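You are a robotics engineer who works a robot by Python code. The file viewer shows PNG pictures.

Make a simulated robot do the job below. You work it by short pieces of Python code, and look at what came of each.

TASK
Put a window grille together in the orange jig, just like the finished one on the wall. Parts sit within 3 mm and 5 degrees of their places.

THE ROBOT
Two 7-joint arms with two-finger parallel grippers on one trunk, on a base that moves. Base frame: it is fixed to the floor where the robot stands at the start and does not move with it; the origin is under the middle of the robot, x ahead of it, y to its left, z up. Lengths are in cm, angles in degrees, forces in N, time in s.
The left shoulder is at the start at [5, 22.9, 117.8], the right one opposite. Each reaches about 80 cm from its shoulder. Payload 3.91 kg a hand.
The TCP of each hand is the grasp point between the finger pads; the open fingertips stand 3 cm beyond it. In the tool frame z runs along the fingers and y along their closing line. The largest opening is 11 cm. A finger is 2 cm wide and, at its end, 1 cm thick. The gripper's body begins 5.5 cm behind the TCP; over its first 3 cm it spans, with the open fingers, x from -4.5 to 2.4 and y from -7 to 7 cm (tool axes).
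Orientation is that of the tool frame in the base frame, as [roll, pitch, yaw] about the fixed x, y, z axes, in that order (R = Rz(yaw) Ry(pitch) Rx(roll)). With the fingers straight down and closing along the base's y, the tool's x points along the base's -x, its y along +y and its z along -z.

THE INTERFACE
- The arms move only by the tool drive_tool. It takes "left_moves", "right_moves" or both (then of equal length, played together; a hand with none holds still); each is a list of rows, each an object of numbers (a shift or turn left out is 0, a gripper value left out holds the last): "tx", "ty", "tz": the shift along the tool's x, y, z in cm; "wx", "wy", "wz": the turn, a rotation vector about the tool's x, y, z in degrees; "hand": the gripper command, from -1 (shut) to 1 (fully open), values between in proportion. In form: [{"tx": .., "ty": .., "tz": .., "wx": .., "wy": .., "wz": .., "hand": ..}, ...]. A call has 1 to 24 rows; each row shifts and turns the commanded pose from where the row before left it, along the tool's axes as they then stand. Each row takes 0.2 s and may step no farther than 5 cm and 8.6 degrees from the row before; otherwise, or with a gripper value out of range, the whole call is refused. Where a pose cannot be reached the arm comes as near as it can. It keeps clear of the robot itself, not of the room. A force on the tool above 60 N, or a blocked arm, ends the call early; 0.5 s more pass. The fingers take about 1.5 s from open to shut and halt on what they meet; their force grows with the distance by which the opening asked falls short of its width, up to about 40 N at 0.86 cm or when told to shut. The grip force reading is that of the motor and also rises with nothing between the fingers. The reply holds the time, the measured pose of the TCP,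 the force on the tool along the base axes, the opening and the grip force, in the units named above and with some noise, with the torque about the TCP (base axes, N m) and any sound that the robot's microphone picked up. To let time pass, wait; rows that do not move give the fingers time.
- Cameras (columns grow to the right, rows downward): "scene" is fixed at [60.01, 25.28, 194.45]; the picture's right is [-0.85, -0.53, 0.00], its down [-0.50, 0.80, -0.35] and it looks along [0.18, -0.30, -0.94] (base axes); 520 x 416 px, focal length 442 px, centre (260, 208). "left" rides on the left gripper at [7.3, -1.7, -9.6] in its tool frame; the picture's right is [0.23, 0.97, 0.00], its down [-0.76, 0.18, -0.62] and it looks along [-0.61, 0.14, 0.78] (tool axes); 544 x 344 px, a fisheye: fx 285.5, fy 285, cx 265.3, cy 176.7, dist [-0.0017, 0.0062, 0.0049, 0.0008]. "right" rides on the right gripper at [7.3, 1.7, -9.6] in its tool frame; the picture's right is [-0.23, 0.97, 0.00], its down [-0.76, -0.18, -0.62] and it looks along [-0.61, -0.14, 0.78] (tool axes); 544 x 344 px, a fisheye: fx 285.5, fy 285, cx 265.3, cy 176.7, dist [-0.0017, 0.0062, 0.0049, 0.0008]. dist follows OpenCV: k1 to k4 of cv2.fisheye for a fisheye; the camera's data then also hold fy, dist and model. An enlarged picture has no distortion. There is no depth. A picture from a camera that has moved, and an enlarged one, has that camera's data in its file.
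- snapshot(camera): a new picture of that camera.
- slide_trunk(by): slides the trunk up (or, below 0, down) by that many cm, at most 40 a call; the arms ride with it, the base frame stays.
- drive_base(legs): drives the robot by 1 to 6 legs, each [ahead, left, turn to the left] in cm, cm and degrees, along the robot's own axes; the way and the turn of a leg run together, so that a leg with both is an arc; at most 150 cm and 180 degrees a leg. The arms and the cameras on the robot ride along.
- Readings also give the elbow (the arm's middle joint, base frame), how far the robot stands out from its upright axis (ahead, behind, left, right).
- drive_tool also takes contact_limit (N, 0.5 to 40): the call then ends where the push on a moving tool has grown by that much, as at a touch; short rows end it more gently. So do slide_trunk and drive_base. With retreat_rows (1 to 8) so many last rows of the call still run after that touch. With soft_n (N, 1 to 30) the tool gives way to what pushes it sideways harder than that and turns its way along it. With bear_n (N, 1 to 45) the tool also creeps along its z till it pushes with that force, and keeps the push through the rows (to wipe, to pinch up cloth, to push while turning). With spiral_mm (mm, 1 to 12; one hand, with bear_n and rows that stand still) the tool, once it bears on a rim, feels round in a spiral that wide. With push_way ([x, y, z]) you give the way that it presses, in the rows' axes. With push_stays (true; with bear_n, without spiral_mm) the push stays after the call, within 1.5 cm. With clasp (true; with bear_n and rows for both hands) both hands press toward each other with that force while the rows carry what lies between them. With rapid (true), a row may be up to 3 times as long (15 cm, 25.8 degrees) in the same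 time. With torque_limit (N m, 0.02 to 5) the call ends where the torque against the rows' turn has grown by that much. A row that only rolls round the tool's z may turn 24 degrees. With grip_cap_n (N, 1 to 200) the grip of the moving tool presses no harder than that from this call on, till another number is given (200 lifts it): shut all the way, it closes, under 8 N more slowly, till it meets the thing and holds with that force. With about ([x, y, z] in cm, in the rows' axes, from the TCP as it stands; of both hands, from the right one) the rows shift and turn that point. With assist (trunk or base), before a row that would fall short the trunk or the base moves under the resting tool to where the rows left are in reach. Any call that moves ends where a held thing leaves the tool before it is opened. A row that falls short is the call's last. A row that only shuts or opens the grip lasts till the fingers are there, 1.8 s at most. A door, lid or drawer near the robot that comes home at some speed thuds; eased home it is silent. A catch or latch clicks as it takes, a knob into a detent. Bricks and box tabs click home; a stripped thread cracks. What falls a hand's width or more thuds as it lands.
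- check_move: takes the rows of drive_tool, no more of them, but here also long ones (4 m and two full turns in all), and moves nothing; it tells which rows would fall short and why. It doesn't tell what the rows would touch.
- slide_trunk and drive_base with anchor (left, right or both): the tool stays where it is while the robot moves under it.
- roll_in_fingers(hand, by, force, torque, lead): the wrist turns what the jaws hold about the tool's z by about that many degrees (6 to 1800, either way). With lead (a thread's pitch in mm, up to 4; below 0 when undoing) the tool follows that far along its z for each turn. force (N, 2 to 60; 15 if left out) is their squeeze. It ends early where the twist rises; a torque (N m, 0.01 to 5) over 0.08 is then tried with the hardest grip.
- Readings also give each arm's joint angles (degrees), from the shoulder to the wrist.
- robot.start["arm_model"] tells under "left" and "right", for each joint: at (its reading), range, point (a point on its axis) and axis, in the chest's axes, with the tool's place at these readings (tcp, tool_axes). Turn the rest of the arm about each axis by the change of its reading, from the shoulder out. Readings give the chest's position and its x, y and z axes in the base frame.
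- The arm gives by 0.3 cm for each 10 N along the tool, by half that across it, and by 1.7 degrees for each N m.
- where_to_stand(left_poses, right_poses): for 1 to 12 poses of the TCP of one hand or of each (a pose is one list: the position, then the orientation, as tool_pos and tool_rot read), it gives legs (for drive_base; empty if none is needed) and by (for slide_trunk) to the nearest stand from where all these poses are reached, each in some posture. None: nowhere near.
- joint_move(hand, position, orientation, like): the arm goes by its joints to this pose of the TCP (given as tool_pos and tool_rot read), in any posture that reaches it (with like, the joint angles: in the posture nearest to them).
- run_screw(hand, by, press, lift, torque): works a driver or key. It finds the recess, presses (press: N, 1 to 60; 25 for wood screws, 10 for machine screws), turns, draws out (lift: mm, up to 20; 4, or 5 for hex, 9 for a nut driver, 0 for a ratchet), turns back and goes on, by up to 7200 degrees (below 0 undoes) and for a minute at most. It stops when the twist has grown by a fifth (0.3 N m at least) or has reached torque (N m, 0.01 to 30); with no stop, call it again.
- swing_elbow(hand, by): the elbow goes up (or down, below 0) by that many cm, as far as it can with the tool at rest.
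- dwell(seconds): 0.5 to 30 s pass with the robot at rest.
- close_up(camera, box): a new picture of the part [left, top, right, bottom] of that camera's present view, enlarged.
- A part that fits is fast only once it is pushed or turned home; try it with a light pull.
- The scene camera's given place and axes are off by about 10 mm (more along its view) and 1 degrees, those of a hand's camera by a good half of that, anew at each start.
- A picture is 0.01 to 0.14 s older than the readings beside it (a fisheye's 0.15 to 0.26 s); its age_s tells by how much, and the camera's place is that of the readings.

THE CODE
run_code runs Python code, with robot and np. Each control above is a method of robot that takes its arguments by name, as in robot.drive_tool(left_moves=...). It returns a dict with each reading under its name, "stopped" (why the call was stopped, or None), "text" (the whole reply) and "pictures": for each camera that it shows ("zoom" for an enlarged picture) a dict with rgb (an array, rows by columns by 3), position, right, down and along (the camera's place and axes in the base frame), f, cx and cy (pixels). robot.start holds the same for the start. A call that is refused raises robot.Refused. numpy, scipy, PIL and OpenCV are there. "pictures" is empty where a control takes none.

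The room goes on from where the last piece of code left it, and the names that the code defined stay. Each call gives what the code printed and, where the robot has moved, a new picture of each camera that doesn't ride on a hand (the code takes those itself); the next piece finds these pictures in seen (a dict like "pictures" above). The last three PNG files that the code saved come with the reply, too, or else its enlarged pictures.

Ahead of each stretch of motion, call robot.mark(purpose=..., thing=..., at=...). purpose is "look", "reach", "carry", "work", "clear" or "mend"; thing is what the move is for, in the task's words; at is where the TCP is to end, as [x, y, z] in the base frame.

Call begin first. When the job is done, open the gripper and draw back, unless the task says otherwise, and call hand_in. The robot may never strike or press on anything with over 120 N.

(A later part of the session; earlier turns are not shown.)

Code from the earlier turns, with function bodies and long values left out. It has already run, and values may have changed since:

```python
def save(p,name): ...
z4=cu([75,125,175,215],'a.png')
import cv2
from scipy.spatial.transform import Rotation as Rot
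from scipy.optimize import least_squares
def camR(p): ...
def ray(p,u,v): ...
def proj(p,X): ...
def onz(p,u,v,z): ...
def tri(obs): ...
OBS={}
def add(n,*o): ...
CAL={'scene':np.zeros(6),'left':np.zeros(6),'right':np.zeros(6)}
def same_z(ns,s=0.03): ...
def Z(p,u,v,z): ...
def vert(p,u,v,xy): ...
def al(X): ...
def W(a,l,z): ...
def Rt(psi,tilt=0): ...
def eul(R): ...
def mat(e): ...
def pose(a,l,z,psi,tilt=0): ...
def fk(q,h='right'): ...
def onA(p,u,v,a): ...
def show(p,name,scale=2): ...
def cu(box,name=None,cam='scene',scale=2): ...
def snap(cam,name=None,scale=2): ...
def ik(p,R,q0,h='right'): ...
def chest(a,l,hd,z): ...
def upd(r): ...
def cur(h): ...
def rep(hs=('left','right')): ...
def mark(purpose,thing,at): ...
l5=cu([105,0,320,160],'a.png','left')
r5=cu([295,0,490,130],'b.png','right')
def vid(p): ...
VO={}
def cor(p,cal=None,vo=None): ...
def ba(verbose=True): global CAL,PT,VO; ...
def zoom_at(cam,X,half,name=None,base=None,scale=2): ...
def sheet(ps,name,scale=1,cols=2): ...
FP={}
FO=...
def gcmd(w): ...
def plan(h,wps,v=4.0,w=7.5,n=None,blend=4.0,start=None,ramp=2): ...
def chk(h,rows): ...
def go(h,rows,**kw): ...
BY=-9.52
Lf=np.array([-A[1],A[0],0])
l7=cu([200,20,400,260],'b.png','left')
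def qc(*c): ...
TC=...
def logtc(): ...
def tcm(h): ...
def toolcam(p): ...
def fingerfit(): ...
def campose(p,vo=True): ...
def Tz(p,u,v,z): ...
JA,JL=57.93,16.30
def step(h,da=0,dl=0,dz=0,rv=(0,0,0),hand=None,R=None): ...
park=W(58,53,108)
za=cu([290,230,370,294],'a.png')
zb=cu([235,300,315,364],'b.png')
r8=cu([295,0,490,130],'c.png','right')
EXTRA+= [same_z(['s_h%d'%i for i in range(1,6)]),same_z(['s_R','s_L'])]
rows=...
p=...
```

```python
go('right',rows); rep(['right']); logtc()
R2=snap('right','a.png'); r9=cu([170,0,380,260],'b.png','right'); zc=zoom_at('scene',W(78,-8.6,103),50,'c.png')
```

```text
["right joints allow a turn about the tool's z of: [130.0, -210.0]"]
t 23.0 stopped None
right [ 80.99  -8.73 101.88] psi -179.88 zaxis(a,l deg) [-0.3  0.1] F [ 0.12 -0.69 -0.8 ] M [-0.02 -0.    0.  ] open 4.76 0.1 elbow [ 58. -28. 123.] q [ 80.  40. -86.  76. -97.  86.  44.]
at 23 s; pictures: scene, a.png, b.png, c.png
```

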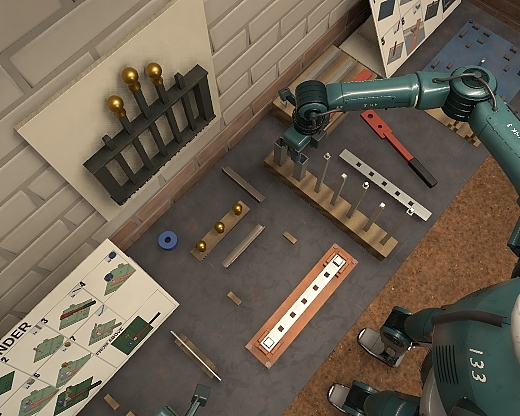

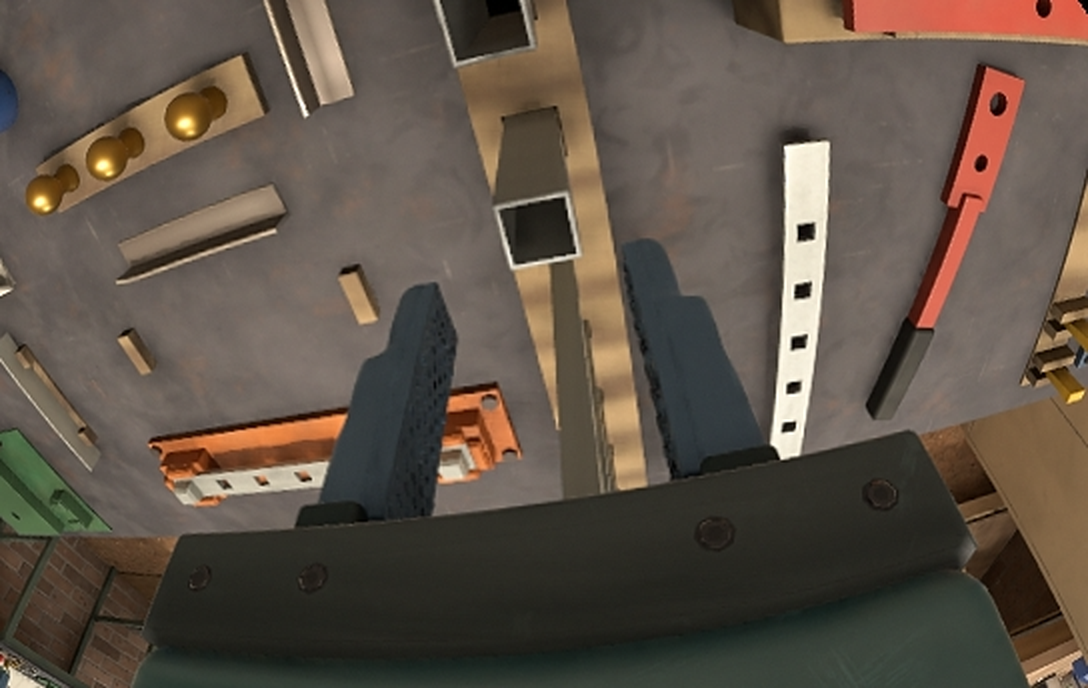

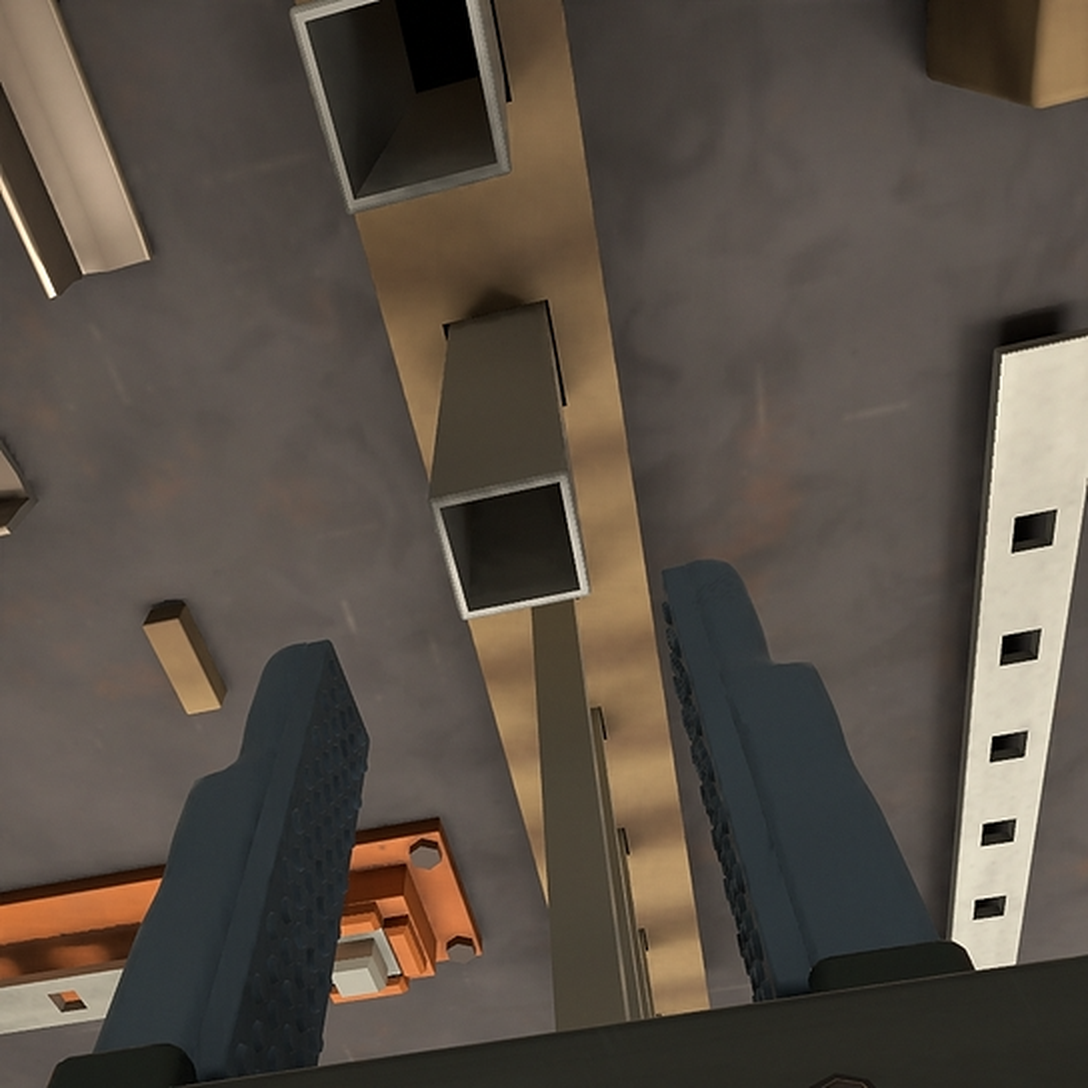

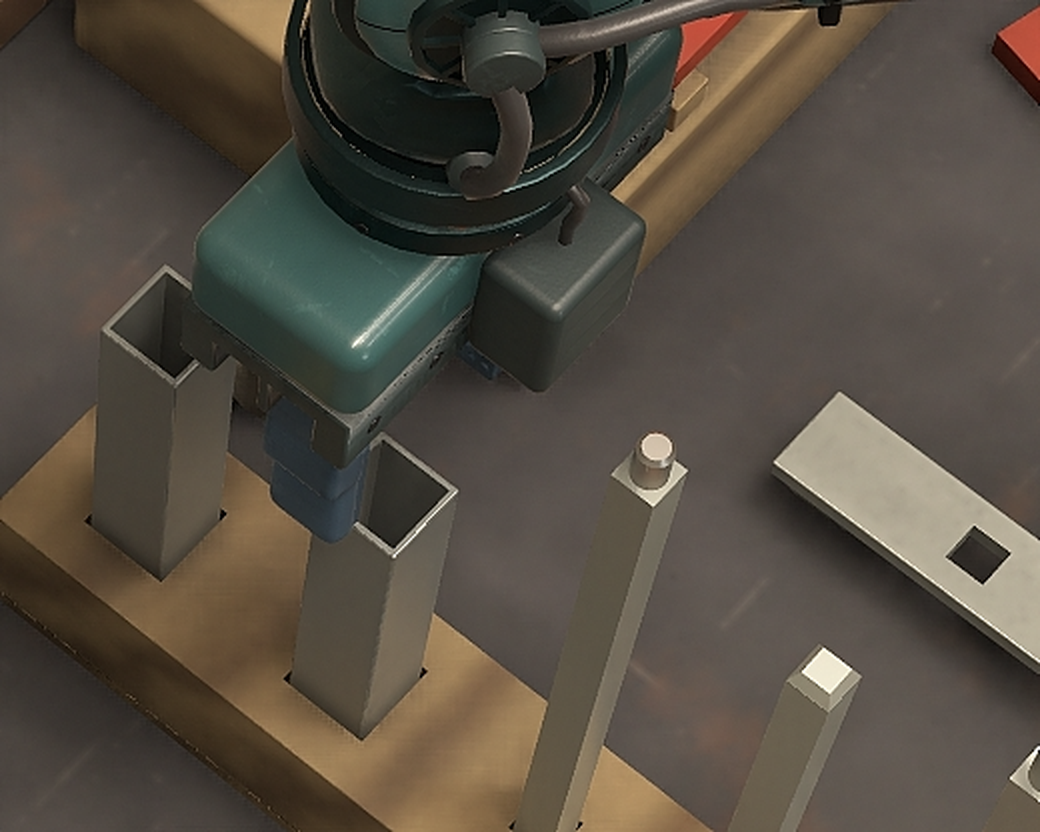

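```python
def onL(p,u,v,l):
    o,d=ray(cor(p),u/2,v/2); t=(l-o@Lf)/(d@Lf); return al(o+t*d)
print('box top near edge',onL(zc,601,268,-8.7))
pc=qc((440,509),(560,483),(579,590),(468,611))
print(al(Z(r9,*pc,95.22)),al(PT['post1']))
add('post1',(r9,*pc)); 
for n,uv in {'t_h1':(1034,530),'t_h2':(1020,647),'t_h3':(1008,746),'t_h4':(998,832),'t_h5':(989,907),'t_fl':(1001,353),'b_fr':(426,855),'s_h3':(67,1000)}.items(): add(n,(r9,*uv))
add('ball1',(R2,188,116));add('ball2',(R2,106,158));add('ball3',(R2,44,193))
ba(('s_','post','bar','t_h'))
print(al(campose(r9)[0]),eul(campose(r9)[1]))
```

```text
box top near edge [ 77.    -8.7  110.68]
[80.85 -9.1  95.22] [81.01 -8.58 95.22]
scene [-0.38  0.81 -1.68  0.27 -0.41 -0.2 ] [0.12 0.14 0.12 0.07 0.06 0.09]
left [-0.04 -0.34  1.2  -0.15 -0.32 -0.56] [0.05 0.07 0.08 0.07 0.09 0.1 ]
right [-0.09 -0.59 -0.39 -0.   -0.02  0.18] [0.05 0.07 0.08 0.06 0.08 0.09]
view left [ 29.42  17.45 125.68] [-0.03  0.02  0.01  0.03  0.09 -0.19]
view left [ 52.02  25.23 135.63] [ 0.02 -0.01  0.   -0.06 -0.04  0.03]
view left [73.61  9.15 99.96] [-0.01 -0.12 -0.06  0.02 -0.05  0.08]
view right [ 31.1  -15.34 119.26] [ 0.05 -0.04  0.03  0.07 -0.02  0.05]
view right [ 53.65  -7.53 129.29] [-0.05 -0.1  -0.04 -0.01 -0.05  0.07]
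view right [ 53.65  -7.53 129.31] [ 0.   -0.01  0.05  0.01 -0.04  0.01]
view right [ 88.3  -10.51 111.62] [-0.15  0.07 -0.15 -0.07  0.22 -0.32]
bar2 [ 57.94  -8.78 102.19] [0.05 0.05 0.1 ] [0.8, 0.5, 0.1, 0.3]
t_h1 [ 71.17 -24.16  81.71] [0.07 0.07 0.11] [0.1, 0.9, 0.1, 0.9, 0.1, 0.4, 0.3, 0.1]
t_h2 [ 66.66 -24.13  81.72] [0.07 0.07 0.11] [0.3, 0.0, 0.1, 0.2, 0.2, 0.1]
t_h3 [ 62.16 -24.14  81.71] [0.07 0.07 0.11] [0.2, 0.6, 0.2, 0.3, 0.1, 0.6]
t_h4 [ 57.64 -24.13  81.72] [0.07 0.07 0.11] [0.2, 0.1, 0.1, 0.2, 0.3, 0.2]
t_h5 [ 53.16 -24.13  81.73] [0.06 0.07 0.11] [0.2, 0.1, 0.3, 0.4, 0.2, 0.2]
bar3 [ 63.46  -8.8  105.85] [0.05 0.05 0.1 ] [0.3, 0.8, 0.5]
bar4 [ 68.96  -8.8  102.2 ] [0.05 0.06 0.1 ] [0.2, 0.3, 0.3, 0.3, 0.5]
bar5 [ 74.47  -8.82 105.81] [0.05 0.06 0.1 ] [0.1, 0.2, 0.4, 0.5]
post1 [80.92 -8.84 95.18] [0.05 0.06 0.1 ] [0.4, 1.0, 0.7, 0.9]
post2 [87.94 -8.83 95.18] [0.06 0.07 0.1 ] [0.0, 0.3, 0.6]
s_h1 [57.98  7.22 83.25] [0.05 0.06 0.11] [0.3, 0.4]
s_h2 [57.98 11.73 83.24] [0.05 0.05 0.11] [0.2, 0.2]
s_h4 [58.01 20.75 83.25] [0.05 0.06 0.11] [0.0, 0.0]
s_h5 [58.02 25.26 83.25] [0.06 0.06 0.11] [0.1, 0.1]
s_h3 [57.98 16.25 83.26] [0.05 0.05 0.11] [0.2, 0.5, 0.4]
s_R [57.97  2.71 84.63] [0.05 0.06 0.12] [0.2, 0.2]
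s_L [58.02 29.76 84.63] [0.06 0.06 0.11] [0.0, 0.0]
[ 81.02  -8.85 102.09] [-179.92    0.44   -9.15]
at 23 s; pictures: none, as the robot has not moved
```

```python
p=cu([170,0,380,260],None,'right'); print(al(p['position']),p['age_s'],np.abs(p['rgb'].astype(int)-r9['rgb']).mean())
def shift(p,q,u,v,h=25):
    u,v=int(u/2),int(v/2); a=cv2.cvtColor(p['rgb'].astype('uint8'),cv2.COLOR_RGB2GRAY); b=cv2.cvtColor(q['rgb'].astype('uint8'),cv2.COLOR_RGB2GRAY)
    n,st,_=cv2.calcOpticalFlowPyrLK(a,b,np.array([[[u,v]]],np.float32),None,winSize=(h,h),maxLevel=3); return (n[0,0]-[u,v])*2
print(shift(r9,p,1034,530),shift(r9,p,440,509))
upd(robot.dwell(seconds=0.5)); rep()
r10=cu([170,0,380,260],None,'right'); R2b=snap('right'); print(al(r10['position']),shift(r9,r10,1034,530),shift(r9,r10,440,509))
```

```text
[ 88.3  -10.51 111.62] 0.244 1.5794372206603229
[-0.  0.] [-0.01 -0.  ]
t 23.5 stopped None
left [ 57.7   53.08 108.01] psi 90.32 zaxis(a,l deg) [ 0.1 -0.2] F [-0.87  0.36 -0.4 ] M [ 0.    0.   -0.01] open 5.01 0.0 elbow [ 29.  62. 129.] q [  99.   74. -102.  105.  -88.   86.  -69.]
right [ 81.18  -8.57 101.99] psi -179.78 zaxis(a,l deg) [-0.2  0.2] F [-1.07 -0.28  0.8 ] M [-0.03  0.02  0.01] open 4.76 0.0 elbow [ 59. -28. 123.] q [ 80.  40. -86.  76. -97.  86.  44.]
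[ 88.2  -10.53 111.66] [5.32 0.7 ] [-1.91  6.92]
at 23 s; pictures: scene, 102_zoom.png, 104_zoom.png
```

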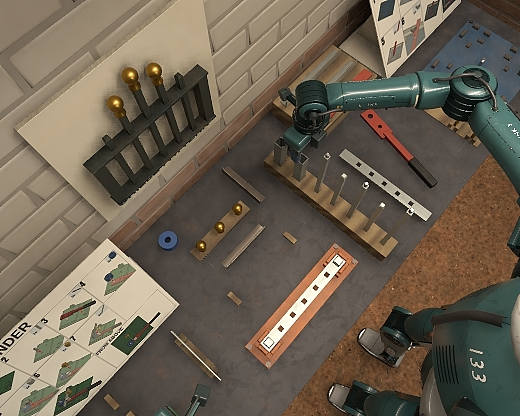

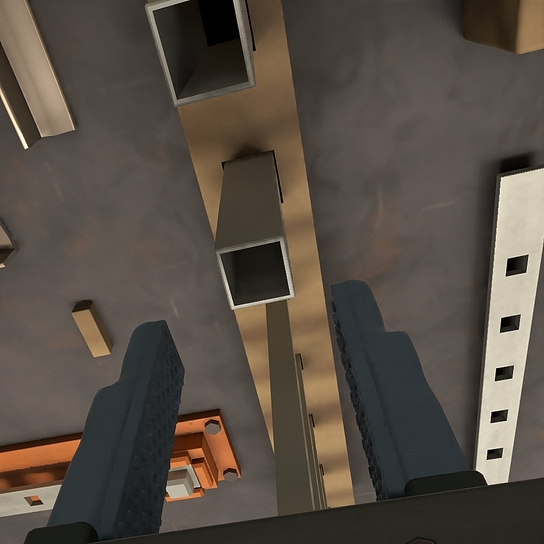

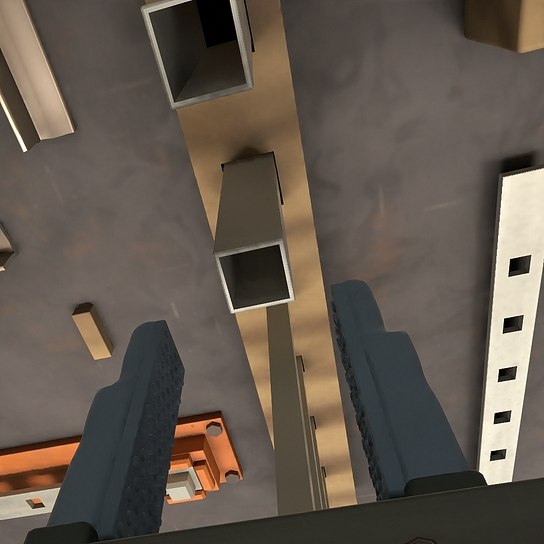

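```python
for n in OBS:
    for i,(p,u,v) in enumerate(OBS[n]):
        if p is r9 or p is R2:
            q=r10 if p is r9 else R2b
            if n=='post1': uv=np.array(qc(*[np.array(c)+shift(r9,r10,*c) for c in((440,509),(560,483),(579,590),(468,611))]))
            else: uv=np.array([2*u,2*v])+shift(p,q,2*u,2*v,25 if n!='s_h3' else 17)
            OBS[n][i]=(q,uv[0]/2,uv[1]/2)
STALE={vid(l5),vid(r5),vid(l7)}
import inspect
def ba(verbose=True):
    global CAL,PT,VO
    names=[n for n in OBS if len({vid(o[0]) for o in OBS[n]})>1]
    X0=np.array([tri([(cor(p),u,v) for p,u,v in OBS[n]])[0] for n in names])
    cams=['scene','left','right']
    views=sorted({vid(o[0]) for n in names for o in OBS[n] if o[0]['cam']!='scene'}); nv=len(views)
    sig={'scene':np.array([.8,.8,1.3,.7,.7,.7]),'left':np.array([.5,.5,.7,.5,.5,.5]),'right':np.array([.5,.5,.7,.5,.5,.5])}
    sv={w:np.array([.07,.07,.07,.06,.06,.06])*(2.5 if w in STALE else 1) for w in views}
    pics={}
    for i,n in enumerate(names):
        for p,u,v in OBS[n]: pics.setdefault(id(p),(p,[],[]));pics[id(p)][1].append(i);pics[id(p)][2].append((u,v))
    o0=18+6*nv
    def f(x,det=False):
        cal={c:x[6*i:6*i+6] for i,c in enumerate(cams)}
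        vo={w:x[18+6*i:24+6*i] for i,w in enumerate(views)}
        XX=x[o0:].reshape(-1,3); P=dict(zip(names,XX)); res=[cal[c]/sig[c] for c in cams]+[vo[w]/sv[w] for w in views]; D={}
        for p,ii,uv in pics.values():
            e=proj(cor(p,cal,vo),XX[ii])-np.array(uv); res.append(e.ravel()/np.hypot(0.45,p['f']*0.0002))
            if det:
                for i,ee in zip(ii,e): D.setdefault(names[i],[]).append(round(float(np.linalg.norm(ee)),1))
        for g in EXTRA: res.append(np.atleast_1d(g(P,cal)))
        if det: return cal,vo,P,D
        return np.concatenate(res)
    x0=np.concatenate([CAL[c] for c in cams]+[VO.get(w,np.zeros(6)) for w in views]+[X0.ravel()])
    s=least_squares(f,x0,loss='soft_l1',f_scale=2)
    CAL,VO,PT,D=f(s.x,True)
    cov=np.linalg.pinv(s.jac.T@s.jac); sd=np.sqrt(np.diag(cov))
    if verbose:
        for i,c in enumerate(cams): print(c,CAL[c],sd[6*i:6*i+6])
        for w in views: print('view',w[0],al(w[1:]),VO[w])
    for i,n in enumerate(names):
        if verbose is True or (verbose and n.startswith(verbose)) or max(D[n])>2: print(n,al(PT[n]),D[n])
logtc(); ba(False); fingerfit(); ba(('s_','post','bar','t_h'))
p,R=campose(r10); print(al(p),eul(R)[2]-BY,np.degrees(al(R[:,2])[:2]))
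print([x[0] for x in TC['right']])
```

```text
left [ 0.03 -0.33  1.3   0.96] 3.4 true cam [ 6.74 -1.38 -8.33] BA [ 6.72 -1.46 -8.4 ]
right [-0.04 -0.56 -0.29  0.97] 4.2 true cam [ 7.84  1.73 -9.62] BA [ 7.91  1.76 -9.66]
scene [-0.31  0.91 -1.59  0.35 -0.39 -0.04] [0.13 0.16 0.13 0.07 0.07 0.1 ]
left [-0.01 -0.33  1.25 -0.17 -0.39 -0.59] [0.05 0.07 0.08 0.07 0.1  0.11]
right [-0.07 -0.64 -0.35  0.03 -0.14  0.33] [0.05 0.07 0.08 0.06 0.08 0.09]
view left [ 29.42  17.45 125.68] [-0.06  0.01 -0.    0.01  0.04 -0.06]
view left [ 52.02  25.23 135.63] [ 0.03 -0.11 -0.01 -0.13 -0.16  0.11]
view left [73.61  9.15 99.96] [ 0.02 -0.19 -0.18  0.04 -0.15  0.21]
view right [ 31.1  -15.34 119.26] [ 0.08 -0.04 -0.04  0.03 -0.01  0.02]
view right [ 53.65  -7.53 129.29] [-0.09 -0.17 -0.14 -0.15 -0.04  0.04]
view right [ 53.65  -7.53 129.31] [-0.03 -0.    0.03  0.   -0.02 -0.02]
view right [ 88.2  -10.53 111.66] [-0.06 -0.02 -0.04 -0.01  0.03 -0.  ]
bar2 [ 57.85  -8.8  102.21] [0.6, 0.6, 0.2, 0.2]
t_h1 [ 71.08 -24.22  81.75] [0.0, 0.8, 0.1, 0.6, 0.0, 0.4, 0.4, 0.2]
t_h2 [ 66.57 -24.19  81.76] [0.3, 0.1, 0.2, 0.2, 0.2, 0.1]
t_h3 [ 62.06 -24.18  81.75] [0.3, 0.5, 0.1, 0.1, 0.1, 0.6]
t_h4 [ 57.56 -24.16  81.75] [0.1, 0.1, 0.1, 0.1, 0.3, 0.2]
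t_h5 [ 53.08 -24.14  81.76] [0.2, 0.1, 0.3, 0.1, 0.2, 0.3]
bar3 [ 63.37  -8.84 105.86] [0.2, 0.8, 0.5]
bar4 [ 68.87  -8.86 102.22] [0.2, 0.2, 0.3, 0.3, 0.4]
bar5 [ 74.37  -8.9  105.83] [0.1, 0.2, 0.4, 0.4]
post1 [80.83 -8.9  95.25] [0.1, 0.4, 0.4, 0.6]
post2 [87.84 -8.93 95.25] [0.1, 0.3, 0.6]
s_h1 [57.98  7.17 83.28] [0.3, 0.4]
s_h2 [57.98 11.68 83.27] [0.2, 0.2]
s_h4 [58.04 20.69 83.28] [0.1, 0.1]
s_h5 [58.07 25.19 83.27] [0.1, 0.2]
s_h3 [58.   16.19 83.29] [0.1, 0.3, 0.3]
s_R [57.96  2.67 84.65] [0.1, 0.2]
s_L [58.07 29.69 84.65] [0.1, 0.1]
[ 80.96  -8.85 101.98] 0.15673308453916057 [-0.35  0.1 ]
[array([ 7.38,  1.52, -9.73]), array([ 7.25,  1.49, -9.75]), array([ 7.24,  1.51, -9.75]), array([ 7.23,  1.5 , -9.76]), array([ 7.26,  1.78, -9.78]), array([ 6.98,  1.95, -9.7 ])]
at 23 s; pictures: none, as the robot has not moved
```

```python
for h,s in(('left',1),('right',-1)):
    Rn=np.array([[0.2262*s,0.9741,0],[-0.7613,0.1768*s,-0.6238],[-0.6076,0.1411*s,0.7816]]).T
    print(h,[np.degrees(Rot.from_matrix(x[1]@Rn.T).as_rotvec()) for x in TC[h]],[x[0] for x in TC[h]])
def tcm(h):
    s=1 if h=='left' else -1
    return np.array([7.3,-1.7*s,-9.6]),np.array([[0.2262*s,0.9741,0],[-0.7613,0.1768*s,-0.6238],[-0.6076,0.1411*s,0.7816]]).T
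FT={k:toolcam(FP[k]) for k in FP}
def fres(P,cal):
    return np.concatenate([(proj(cor(FT[k],cal,{}),[[.965,5.5*k[1],3],[-.965,5.5*k[1],3]])-FO[k]).ravel() for k in FT])/1.5
for h in('left','right'):
    def f(x): return np.concatenate([(proj(cor(FT[h,s],{h:x[:6]},{}),[[x[6],5.5*s,3],[-x[6],5.5*s,3]])-FO[h,s]).ravel() for s in(-1,1)]+[(x[3:6]-CAL[h][3:])/0.5])
    s=least_squares(f,np.r_[CAL[h],1]); print(h,s.x,s.fun)
print(len(EXTRA))
```

```text
left [array([-0.03, -0.02,  0.08]), array([ 0.09,  0.08, -0.09]), array([ 0.01, -0.04, -0.16]), array([-0.03,  0.07, -0.03]), array([ 0.1 ,  0.04, -0.04]), array([ 0.1 ,  0.05, -0.04])] [array([ 7.4 , -1.61, -9.54]), array([ 7.27, -1.49, -9.53]), array([ 7.26, -1.49, -9.44]), array([ 7.14, -1.46, -9.56]), array([ 7.29, -1.58, -9.61]), array([ 7.29, -1.59, -9.6 ])]
right [array([ 0.01,  0.12, -0.02]), array([-0.02,  0.22, -0.03]), array([-0.02,  0.2 , -0.03]), array([-0.02,  0.22, -0.02]), array([-0.1 ,  0.09,  0.15]), array([-0.12,  0.01,  0.12])] [array([ 7.38,  1.52, -9.73]), array([ 7.25,  1.49, -9.75]), array([ 7.24,  1.51, -9.75]), array([ 7.23,  1.5 , -9.76]), array([ 7.26,  1.78, -9.78]), array([ 6.98,  1.95, -9.7 ])]
left [ 0.22 -0.16  1.39  0.51 -0.49 -0.79  0.95] [-0.17  0.29  0.14 -0.15  0.99  0.24 -1.03 -0.43  1.37 -0.21 -0.39]
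right [-0.06 -0.44 -0.35  0.01 -0.29  0.12  0.97] [-0.68 -1.03  0.69  0.99 -0.41  1.26  0.5  -1.25 -0.04 -0.31 -0.43]
13
at 23 s; pictures: none, as the robot has not moved
```

```python
EXTRA[9]=fres
class _All:
    def __contains__(s,x): return True
STALE=_All()
ba(('s_','post','bar','t_h','ball'))
def tinfo(p,R): return 'pos %s psi %.2f tilt %s'%(al(p),(eul(R)[2]-BY)%360-180,np.degrees(al(R[:,2])[:2]))
print(tinfo(*campose(r10)))
def yawof(a,b): d=al(PT[b]-PT[a]); return (np.degrees(np.arctan2(d[1],d[0]))+45)%90-45
print(yawof('bar2','post2'),yawof('s_R','s_L'),yawof('t_h5','t_h1'))
```

```text
scene [-0.34  1.04 -1.64  0.37 -0.44 -0.3 ] [0.15 0.16 0.13 0.08 0.08 0.08]
left [ 0.17 -0.32  1.37 -0.18 -0.33 -0.8 ] [0.04 0.03 0.02 0.11 0.13 0.06]
right [-0.14 -0.44 -0.35 -0.   -0.01  0.14] [0.03 0.03 0.02 0.1  0.1  0.07]
view left [ 29.42  17.45 125.68] [-0.28  0.01 -0.16  0.05  0.13 -0.07]
view left [ 52.02  25.23 135.63] [-0.04 -0.13 -0.14 -0.09 -0.11  0.07]
view left [73.61  9.15 99.96] [-0.16 -0.1  -0.22  0.01 -0.15  0.15]
view right [ 31.1  -15.34 119.26] [ 0.16 -0.06 -0.01  0.11 -0.05 -0.02]
view right [ 53.65  -7.53 129.29] [ 0.05 -0.26 -0.11 -0.1  -0.04  0.  ]
view right [ 53.65  -7.53 129.31] [ 0.08 -0.09  0.08  0.07  0.02 -0.03]
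view right [ 88.2  -10.53 111.66] [-0.25 -0.24 -0.11  0.02  0.13  0.01]
ball1 [87.46  9.24 83.64] [0.2, 0.2, 0.4, 0.3, 0.4]
ball2 [87.44 16.25 83.65] [0.4, 0.3, 0.4, 0.3, 0.2]
ball3 [87.46 23.26 83.64] [0.6, 1.0, 0.3, 0.6, 0.1]
bar2 [ 57.96  -8.73 102.24] [0.6, 0.6, 0.2, 0.1]
t_h1 [ 71.24 -24.11  81.8 ] [0.0, 0.7, 0.1, 0.5, 0.1, 0.4, 0.4, 0.2]
t_h2 [ 66.73 -24.09  81.81] [0.3, 0.1, 0.2, 0.2, 0.2, 0.1]
t_h3 [ 62.23 -24.1   81.8 ] [0.2, 0.5, 0.1, 0.1, 0.1, 0.6]
t_h4 [ 57.72 -24.1   81.8 ] [0.1, 0.1, 0.2, 0.1, 0.3, 0.2]
t_h5 [ 53.24 -24.1   81.81] [0.2, 0.1, 0.2, 0.1, 0.2, 0.3]
bar3 [ 63.47  -8.75 105.88] [0.2, 0.8, 0.5]
bar4 [ 68.97  -8.74 102.25] [0.2, 0.2, 0.3, 0.3, 0.5]
bar5 [ 74.48  -8.75 105.86] [0.0, 0.2, 0.4, 0.4]
post1 [80.93 -8.72 95.29] [0.1, 0.3, 0.4, 0.5]
post2 [87.94 -8.73 95.29] [0.2, 0.3, 0.7]
s_h1 [58.    7.23 83.3 ] [0.3, 0.4]
s_h2 [57.99 11.73 83.29] [0.2, 0.2]
s_h4 [58.01 20.75 83.3 ] [0.1, 0.1]
s_h5 [58.01 25.25 83.29] [0.1, 0.2]
s_h3 [57.98 16.24 83.31] [0.1, 0.3, 0.3]
s_R [58.    2.73 84.67] [0.1, 0.2]
s_L [57.99 29.75 84.67] [0.1, 0.1]
pos [ 81.16  -8.67 102.02] psi -179.82 tilt [-0.2  -0.03]
0.008008111186548206 0.01771621115972266 -0.012121601436724916
at 23 s; pictures: none, as the robot has not moved
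```

```python
g=W(80.95,-8.72,94.3)
mark('reach','post',g)
go('right',plan('right',[(g,Rt(-180))],v=2.2,start=campose(r10))+[{'hand':-1}]); rep(['right'])
R3=snap('right','a.png'); r11=cu([170,0,380,260],'b.png','right'); r11b=cu([350,60,500,260],'c.png','right')
```

```text
["right joints allow a turn about the tool's z of: [130.0, -210.0]"]
t 25.7 stopped None
right [80.85 -8.82 94.24] psi 179.82 zaxis(a,l deg) [-0. -0.] F [0.74 0.43 0.1 ] M [0.01 0.03 0.02] open 2.47 40.3 elbow [ 58. -27. 120.] q [  72.   38.  -88.   71. -100.   78.   43.]
at 26 s; pictures: scene, a.png, b.png, c.png
```

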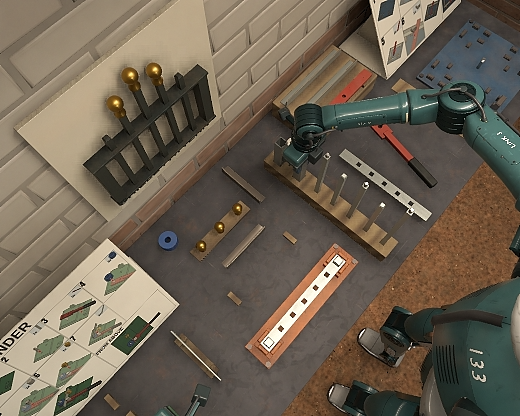

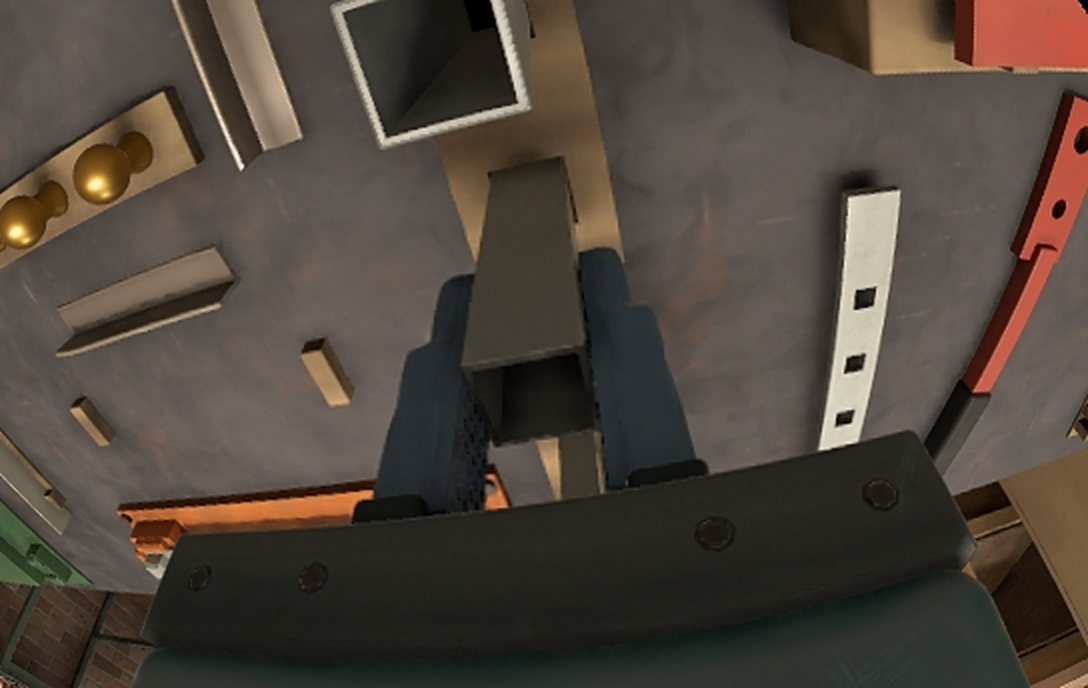

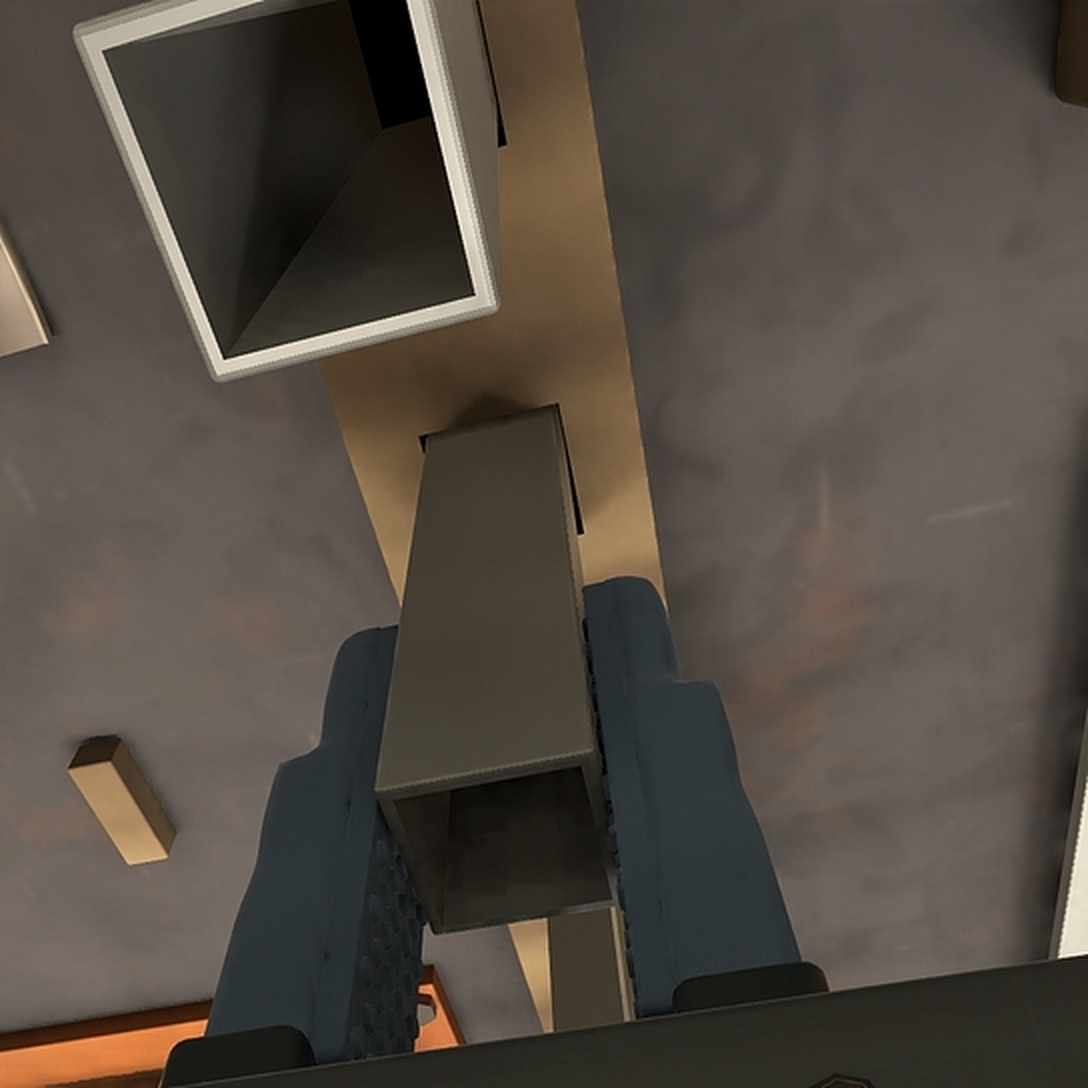

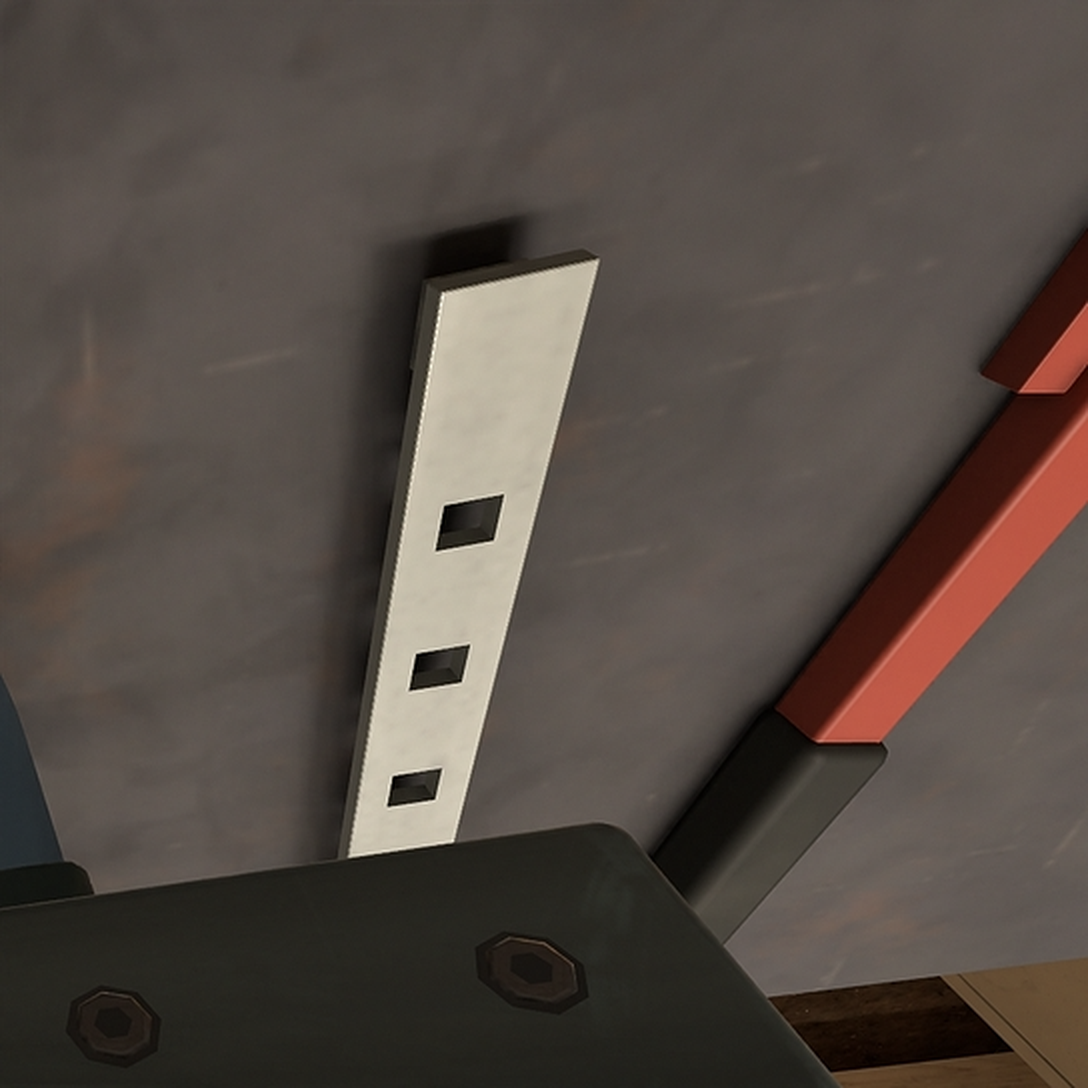

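```python
STILL=[{'tx':0.0},{'tx':0.0}]
mark('carry','post',W(57.99,29.75,96.8))
p,R=cur('right'); a0=al(p)
rows=plan('right',[(p+[0,0,8.5],Rt(-180)),(W(78,6,103.5),Rt(-180)),(W(57.99,29.75,103),Rt(-180)),(W(57.99,29.75,99.9),Rt(-180))],v=3.2,blend=[2.5,6,2],ramp=3)+STILL
chk('right',rows)
go('right',rows); rep(['right'])
R4=snap('right','a.png'); r12=cu([170,0,380,260],'b.png','right'); r13=cu([205,10,315,120],'c.png','right')
```

```text
23 every row is in reach
["right joints allow a turn about the tool's z of: [80.0, -260.0]"]
t 30.4 stopped None
right [58.14 29.92 99.82] psi 179.82 zaxis(a,l deg) [-0. -0.] F [-0.13  0.79 -2.5 ] M [-0.01 -0.02  0.01] open 2.46 39.4 elbow [ 58.   0. 121.] q [  76.  -14.  -91.   70. -104.   88.   94.]
at 30 s; pictures: scene, a.png, b.png, c.png
```

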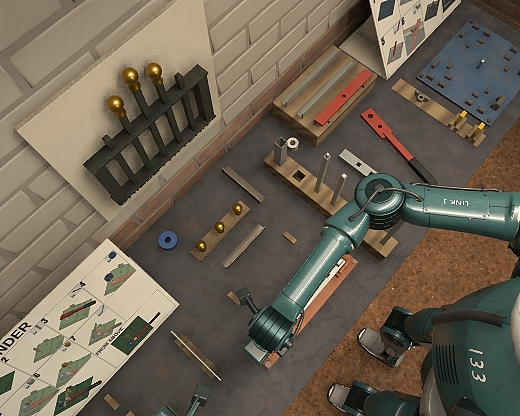

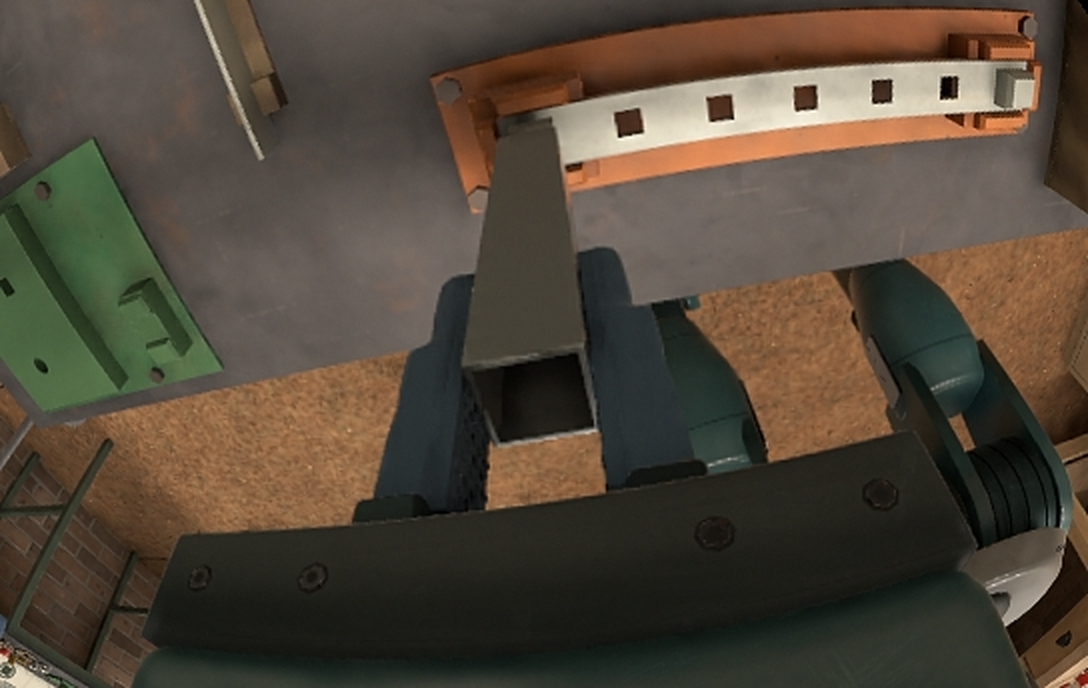

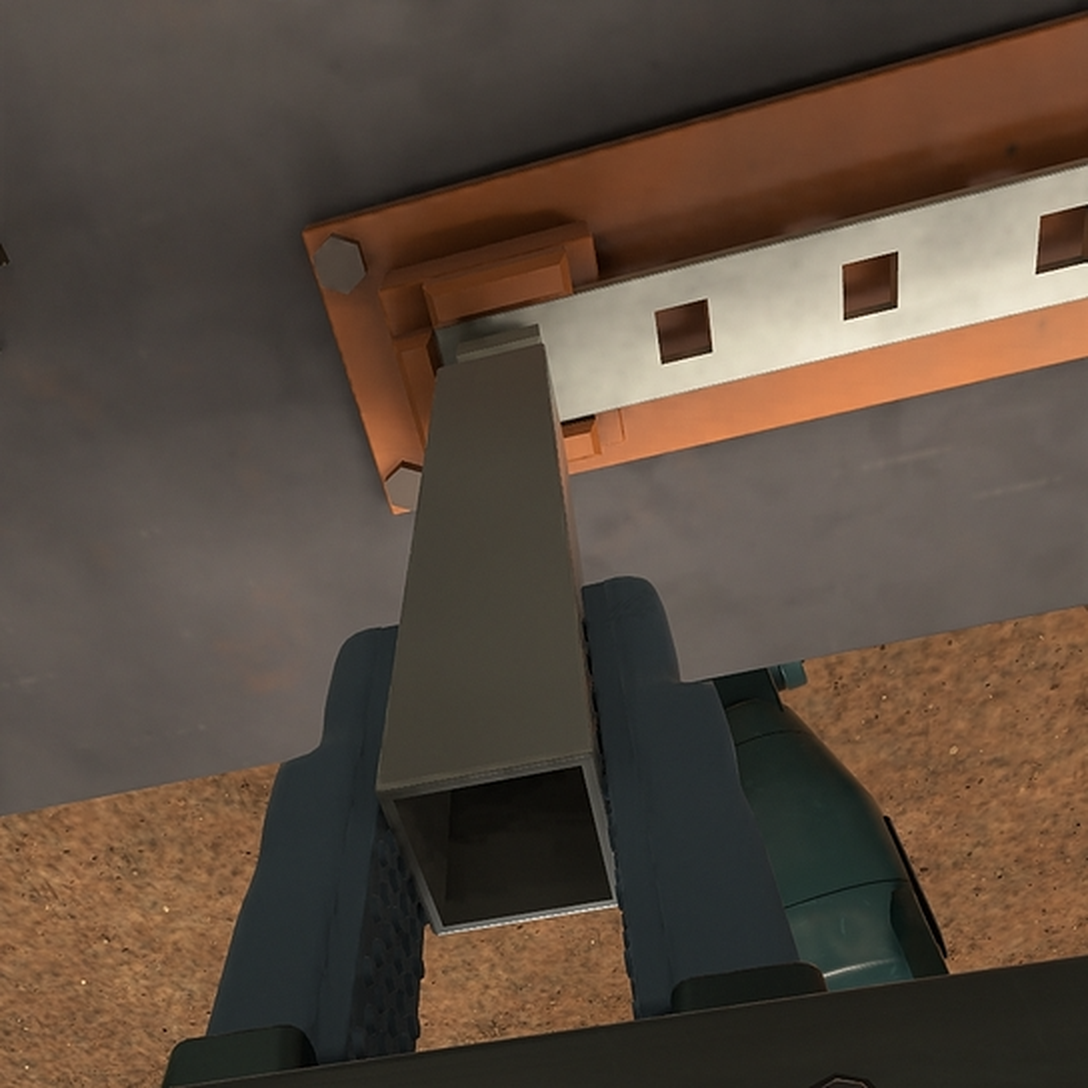

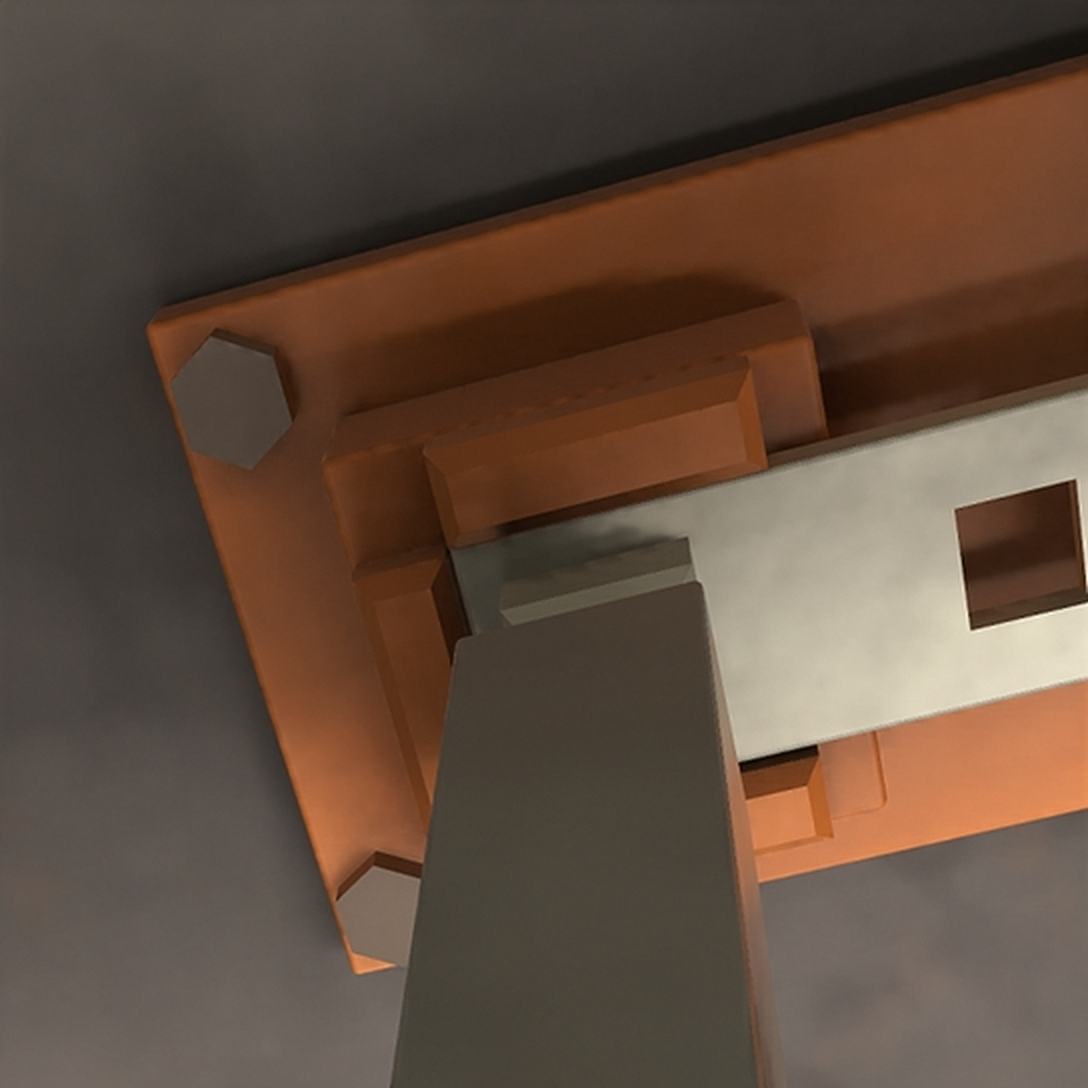

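```python
def pnp(obs,sp=0.25,sr=0.15):
    p0=obs[0][0]; w=vid(p0)
    def f(x):
        r=[x/np.array([sp]*3+[sr]*3)]
        for p,X,u,v in obs:
            X=PT[X] if isinstance(X,str) else X
            r.append((proj(cor(p,None,{w:x}),X)[0]-[u/2,v/2])/np.hypot(0.4,p['f']*0.0006))
        return np.concatenate(r)
    s=least_squares(f,np.zeros(6),loss='soft_l1'); VO[w]=s.x
    print('pnp',s.x,'res',np.abs(s.fun[6:]).round(1)); pp=campose(p0); print('TCP',tinfo(*pp)); return pp
pp=pnp([(r12,'s_h5',*qc((655,311),(708,298),(712,352),(662,364))),(r12,'s_h4',*qc((843,265),(898,251),(897,309),(844,321))),(R4,'s_h3',806,98),(R4,'s_h2',882,91),(R4,'s_h1',949,88),(r13,'b_fl',233,402),(R4,'s_R',1021,92),(R4,'b_fr',1031,27)])
top=[(395,799),(581,767),(606,899),(443,926)]
for zz in(-.9,-1,-1.1): print(zz,[Tz(r12,*q,zz)[:2] for q in top],Tz(r12,*qc(*top),zz))
for zz in(13,13.5,14): print(zz,Tz(r13,453,640,zz),Tz(r13,706,580,zz))
print('spigot foot',al(Z(r13,503,585,83.3)),al(Z(r13,689,537,83.3)))
print('model',onA(z4,443,207,100.45),onA(z4,651,523,100.45))
```

```text
pnp [-0.11 -0.12 -0.08 -0.01  0.03 -0.03] res [0.3 1.5 0.2 2.  0.  0.2 0.1 0.4 0.1 0.7 0.1 1.3 2.4 0.7 1.  1. ]
TCP pos [58.09 29.89 99.94] psi 179.80 tilt [ 0.11 -0.08]
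-0.9 [array([ 0.93, -1.12]), array([0.91, 1.02]), array([-1.22,  0.95]), array([-1.23, -1.14])] [-0.17 -0.06 -0.9 ]
-1 [array([ 1.01, -1.08]), array([0.99, 1.03]), array([-1.12,  0.96]), array([-1.13, -1.1 ])] [-0.07 -0.04 -1.  ]
-1.1 [array([ 1.09, -1.05]), array([1.07, 1.04]), array([-1.01,  0.97]), array([-1.02, -1.07])] [ 0.02 -0.02 -1.1 ]
13 [ 1.46 -1.16 13.  ] [ 1.45  1.3  13.  ]
13.5 [ 1.32 -1.22 13.5 ] [ 1.3   1.29 13.5 ]
14 [ 1.18 -1.29 14.  ] [ 1.16  1.28 14.  ]
spigot foot [58.99 30.79 83.3 ] [59.   28.72 83.3 ]
model [100.45  24.87 123.44] [100.45  24.76 107.86]
at 30 s; pictures: none, as the robot has not moved
```

```python
rows=[step('right',-.06,-.14,-.45,(0,0,.2))]+[step('right',0,0,-.45)]*3+[step('right',0,0,-.25)]*5
go('right',rows,contact_limit=9); rep(['right'])
r14=cu([205,10,315,120],'a.png','right')
```

```text
["right joints allow a turn about the tool's z of: [80.0, -260.0]", "stopped in row 9 (right hand): the force on the tool changed by as much as was asked; the commanded pose now lies on the row's line, as far along as the tool got"]
t 33.0 stopped stopped in row 9 (right hand): the force on the tool changed by as much as was asked; the commanded pose now lies on the row's line, as far along as the tool got
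right [58.   29.75 97.35] psi -179.68 zaxis(a,l deg) [-0.   0.1] F [-0.33  0.15 -0.4 ] M [ 0.03 -0.    0.  ] open 2.46 40.1 elbow [ 58.  -0. 119.] q [  74.  -14.  -93.   69. -105.   85.   93.]
at 33 s; pictures: scene, a.png
```

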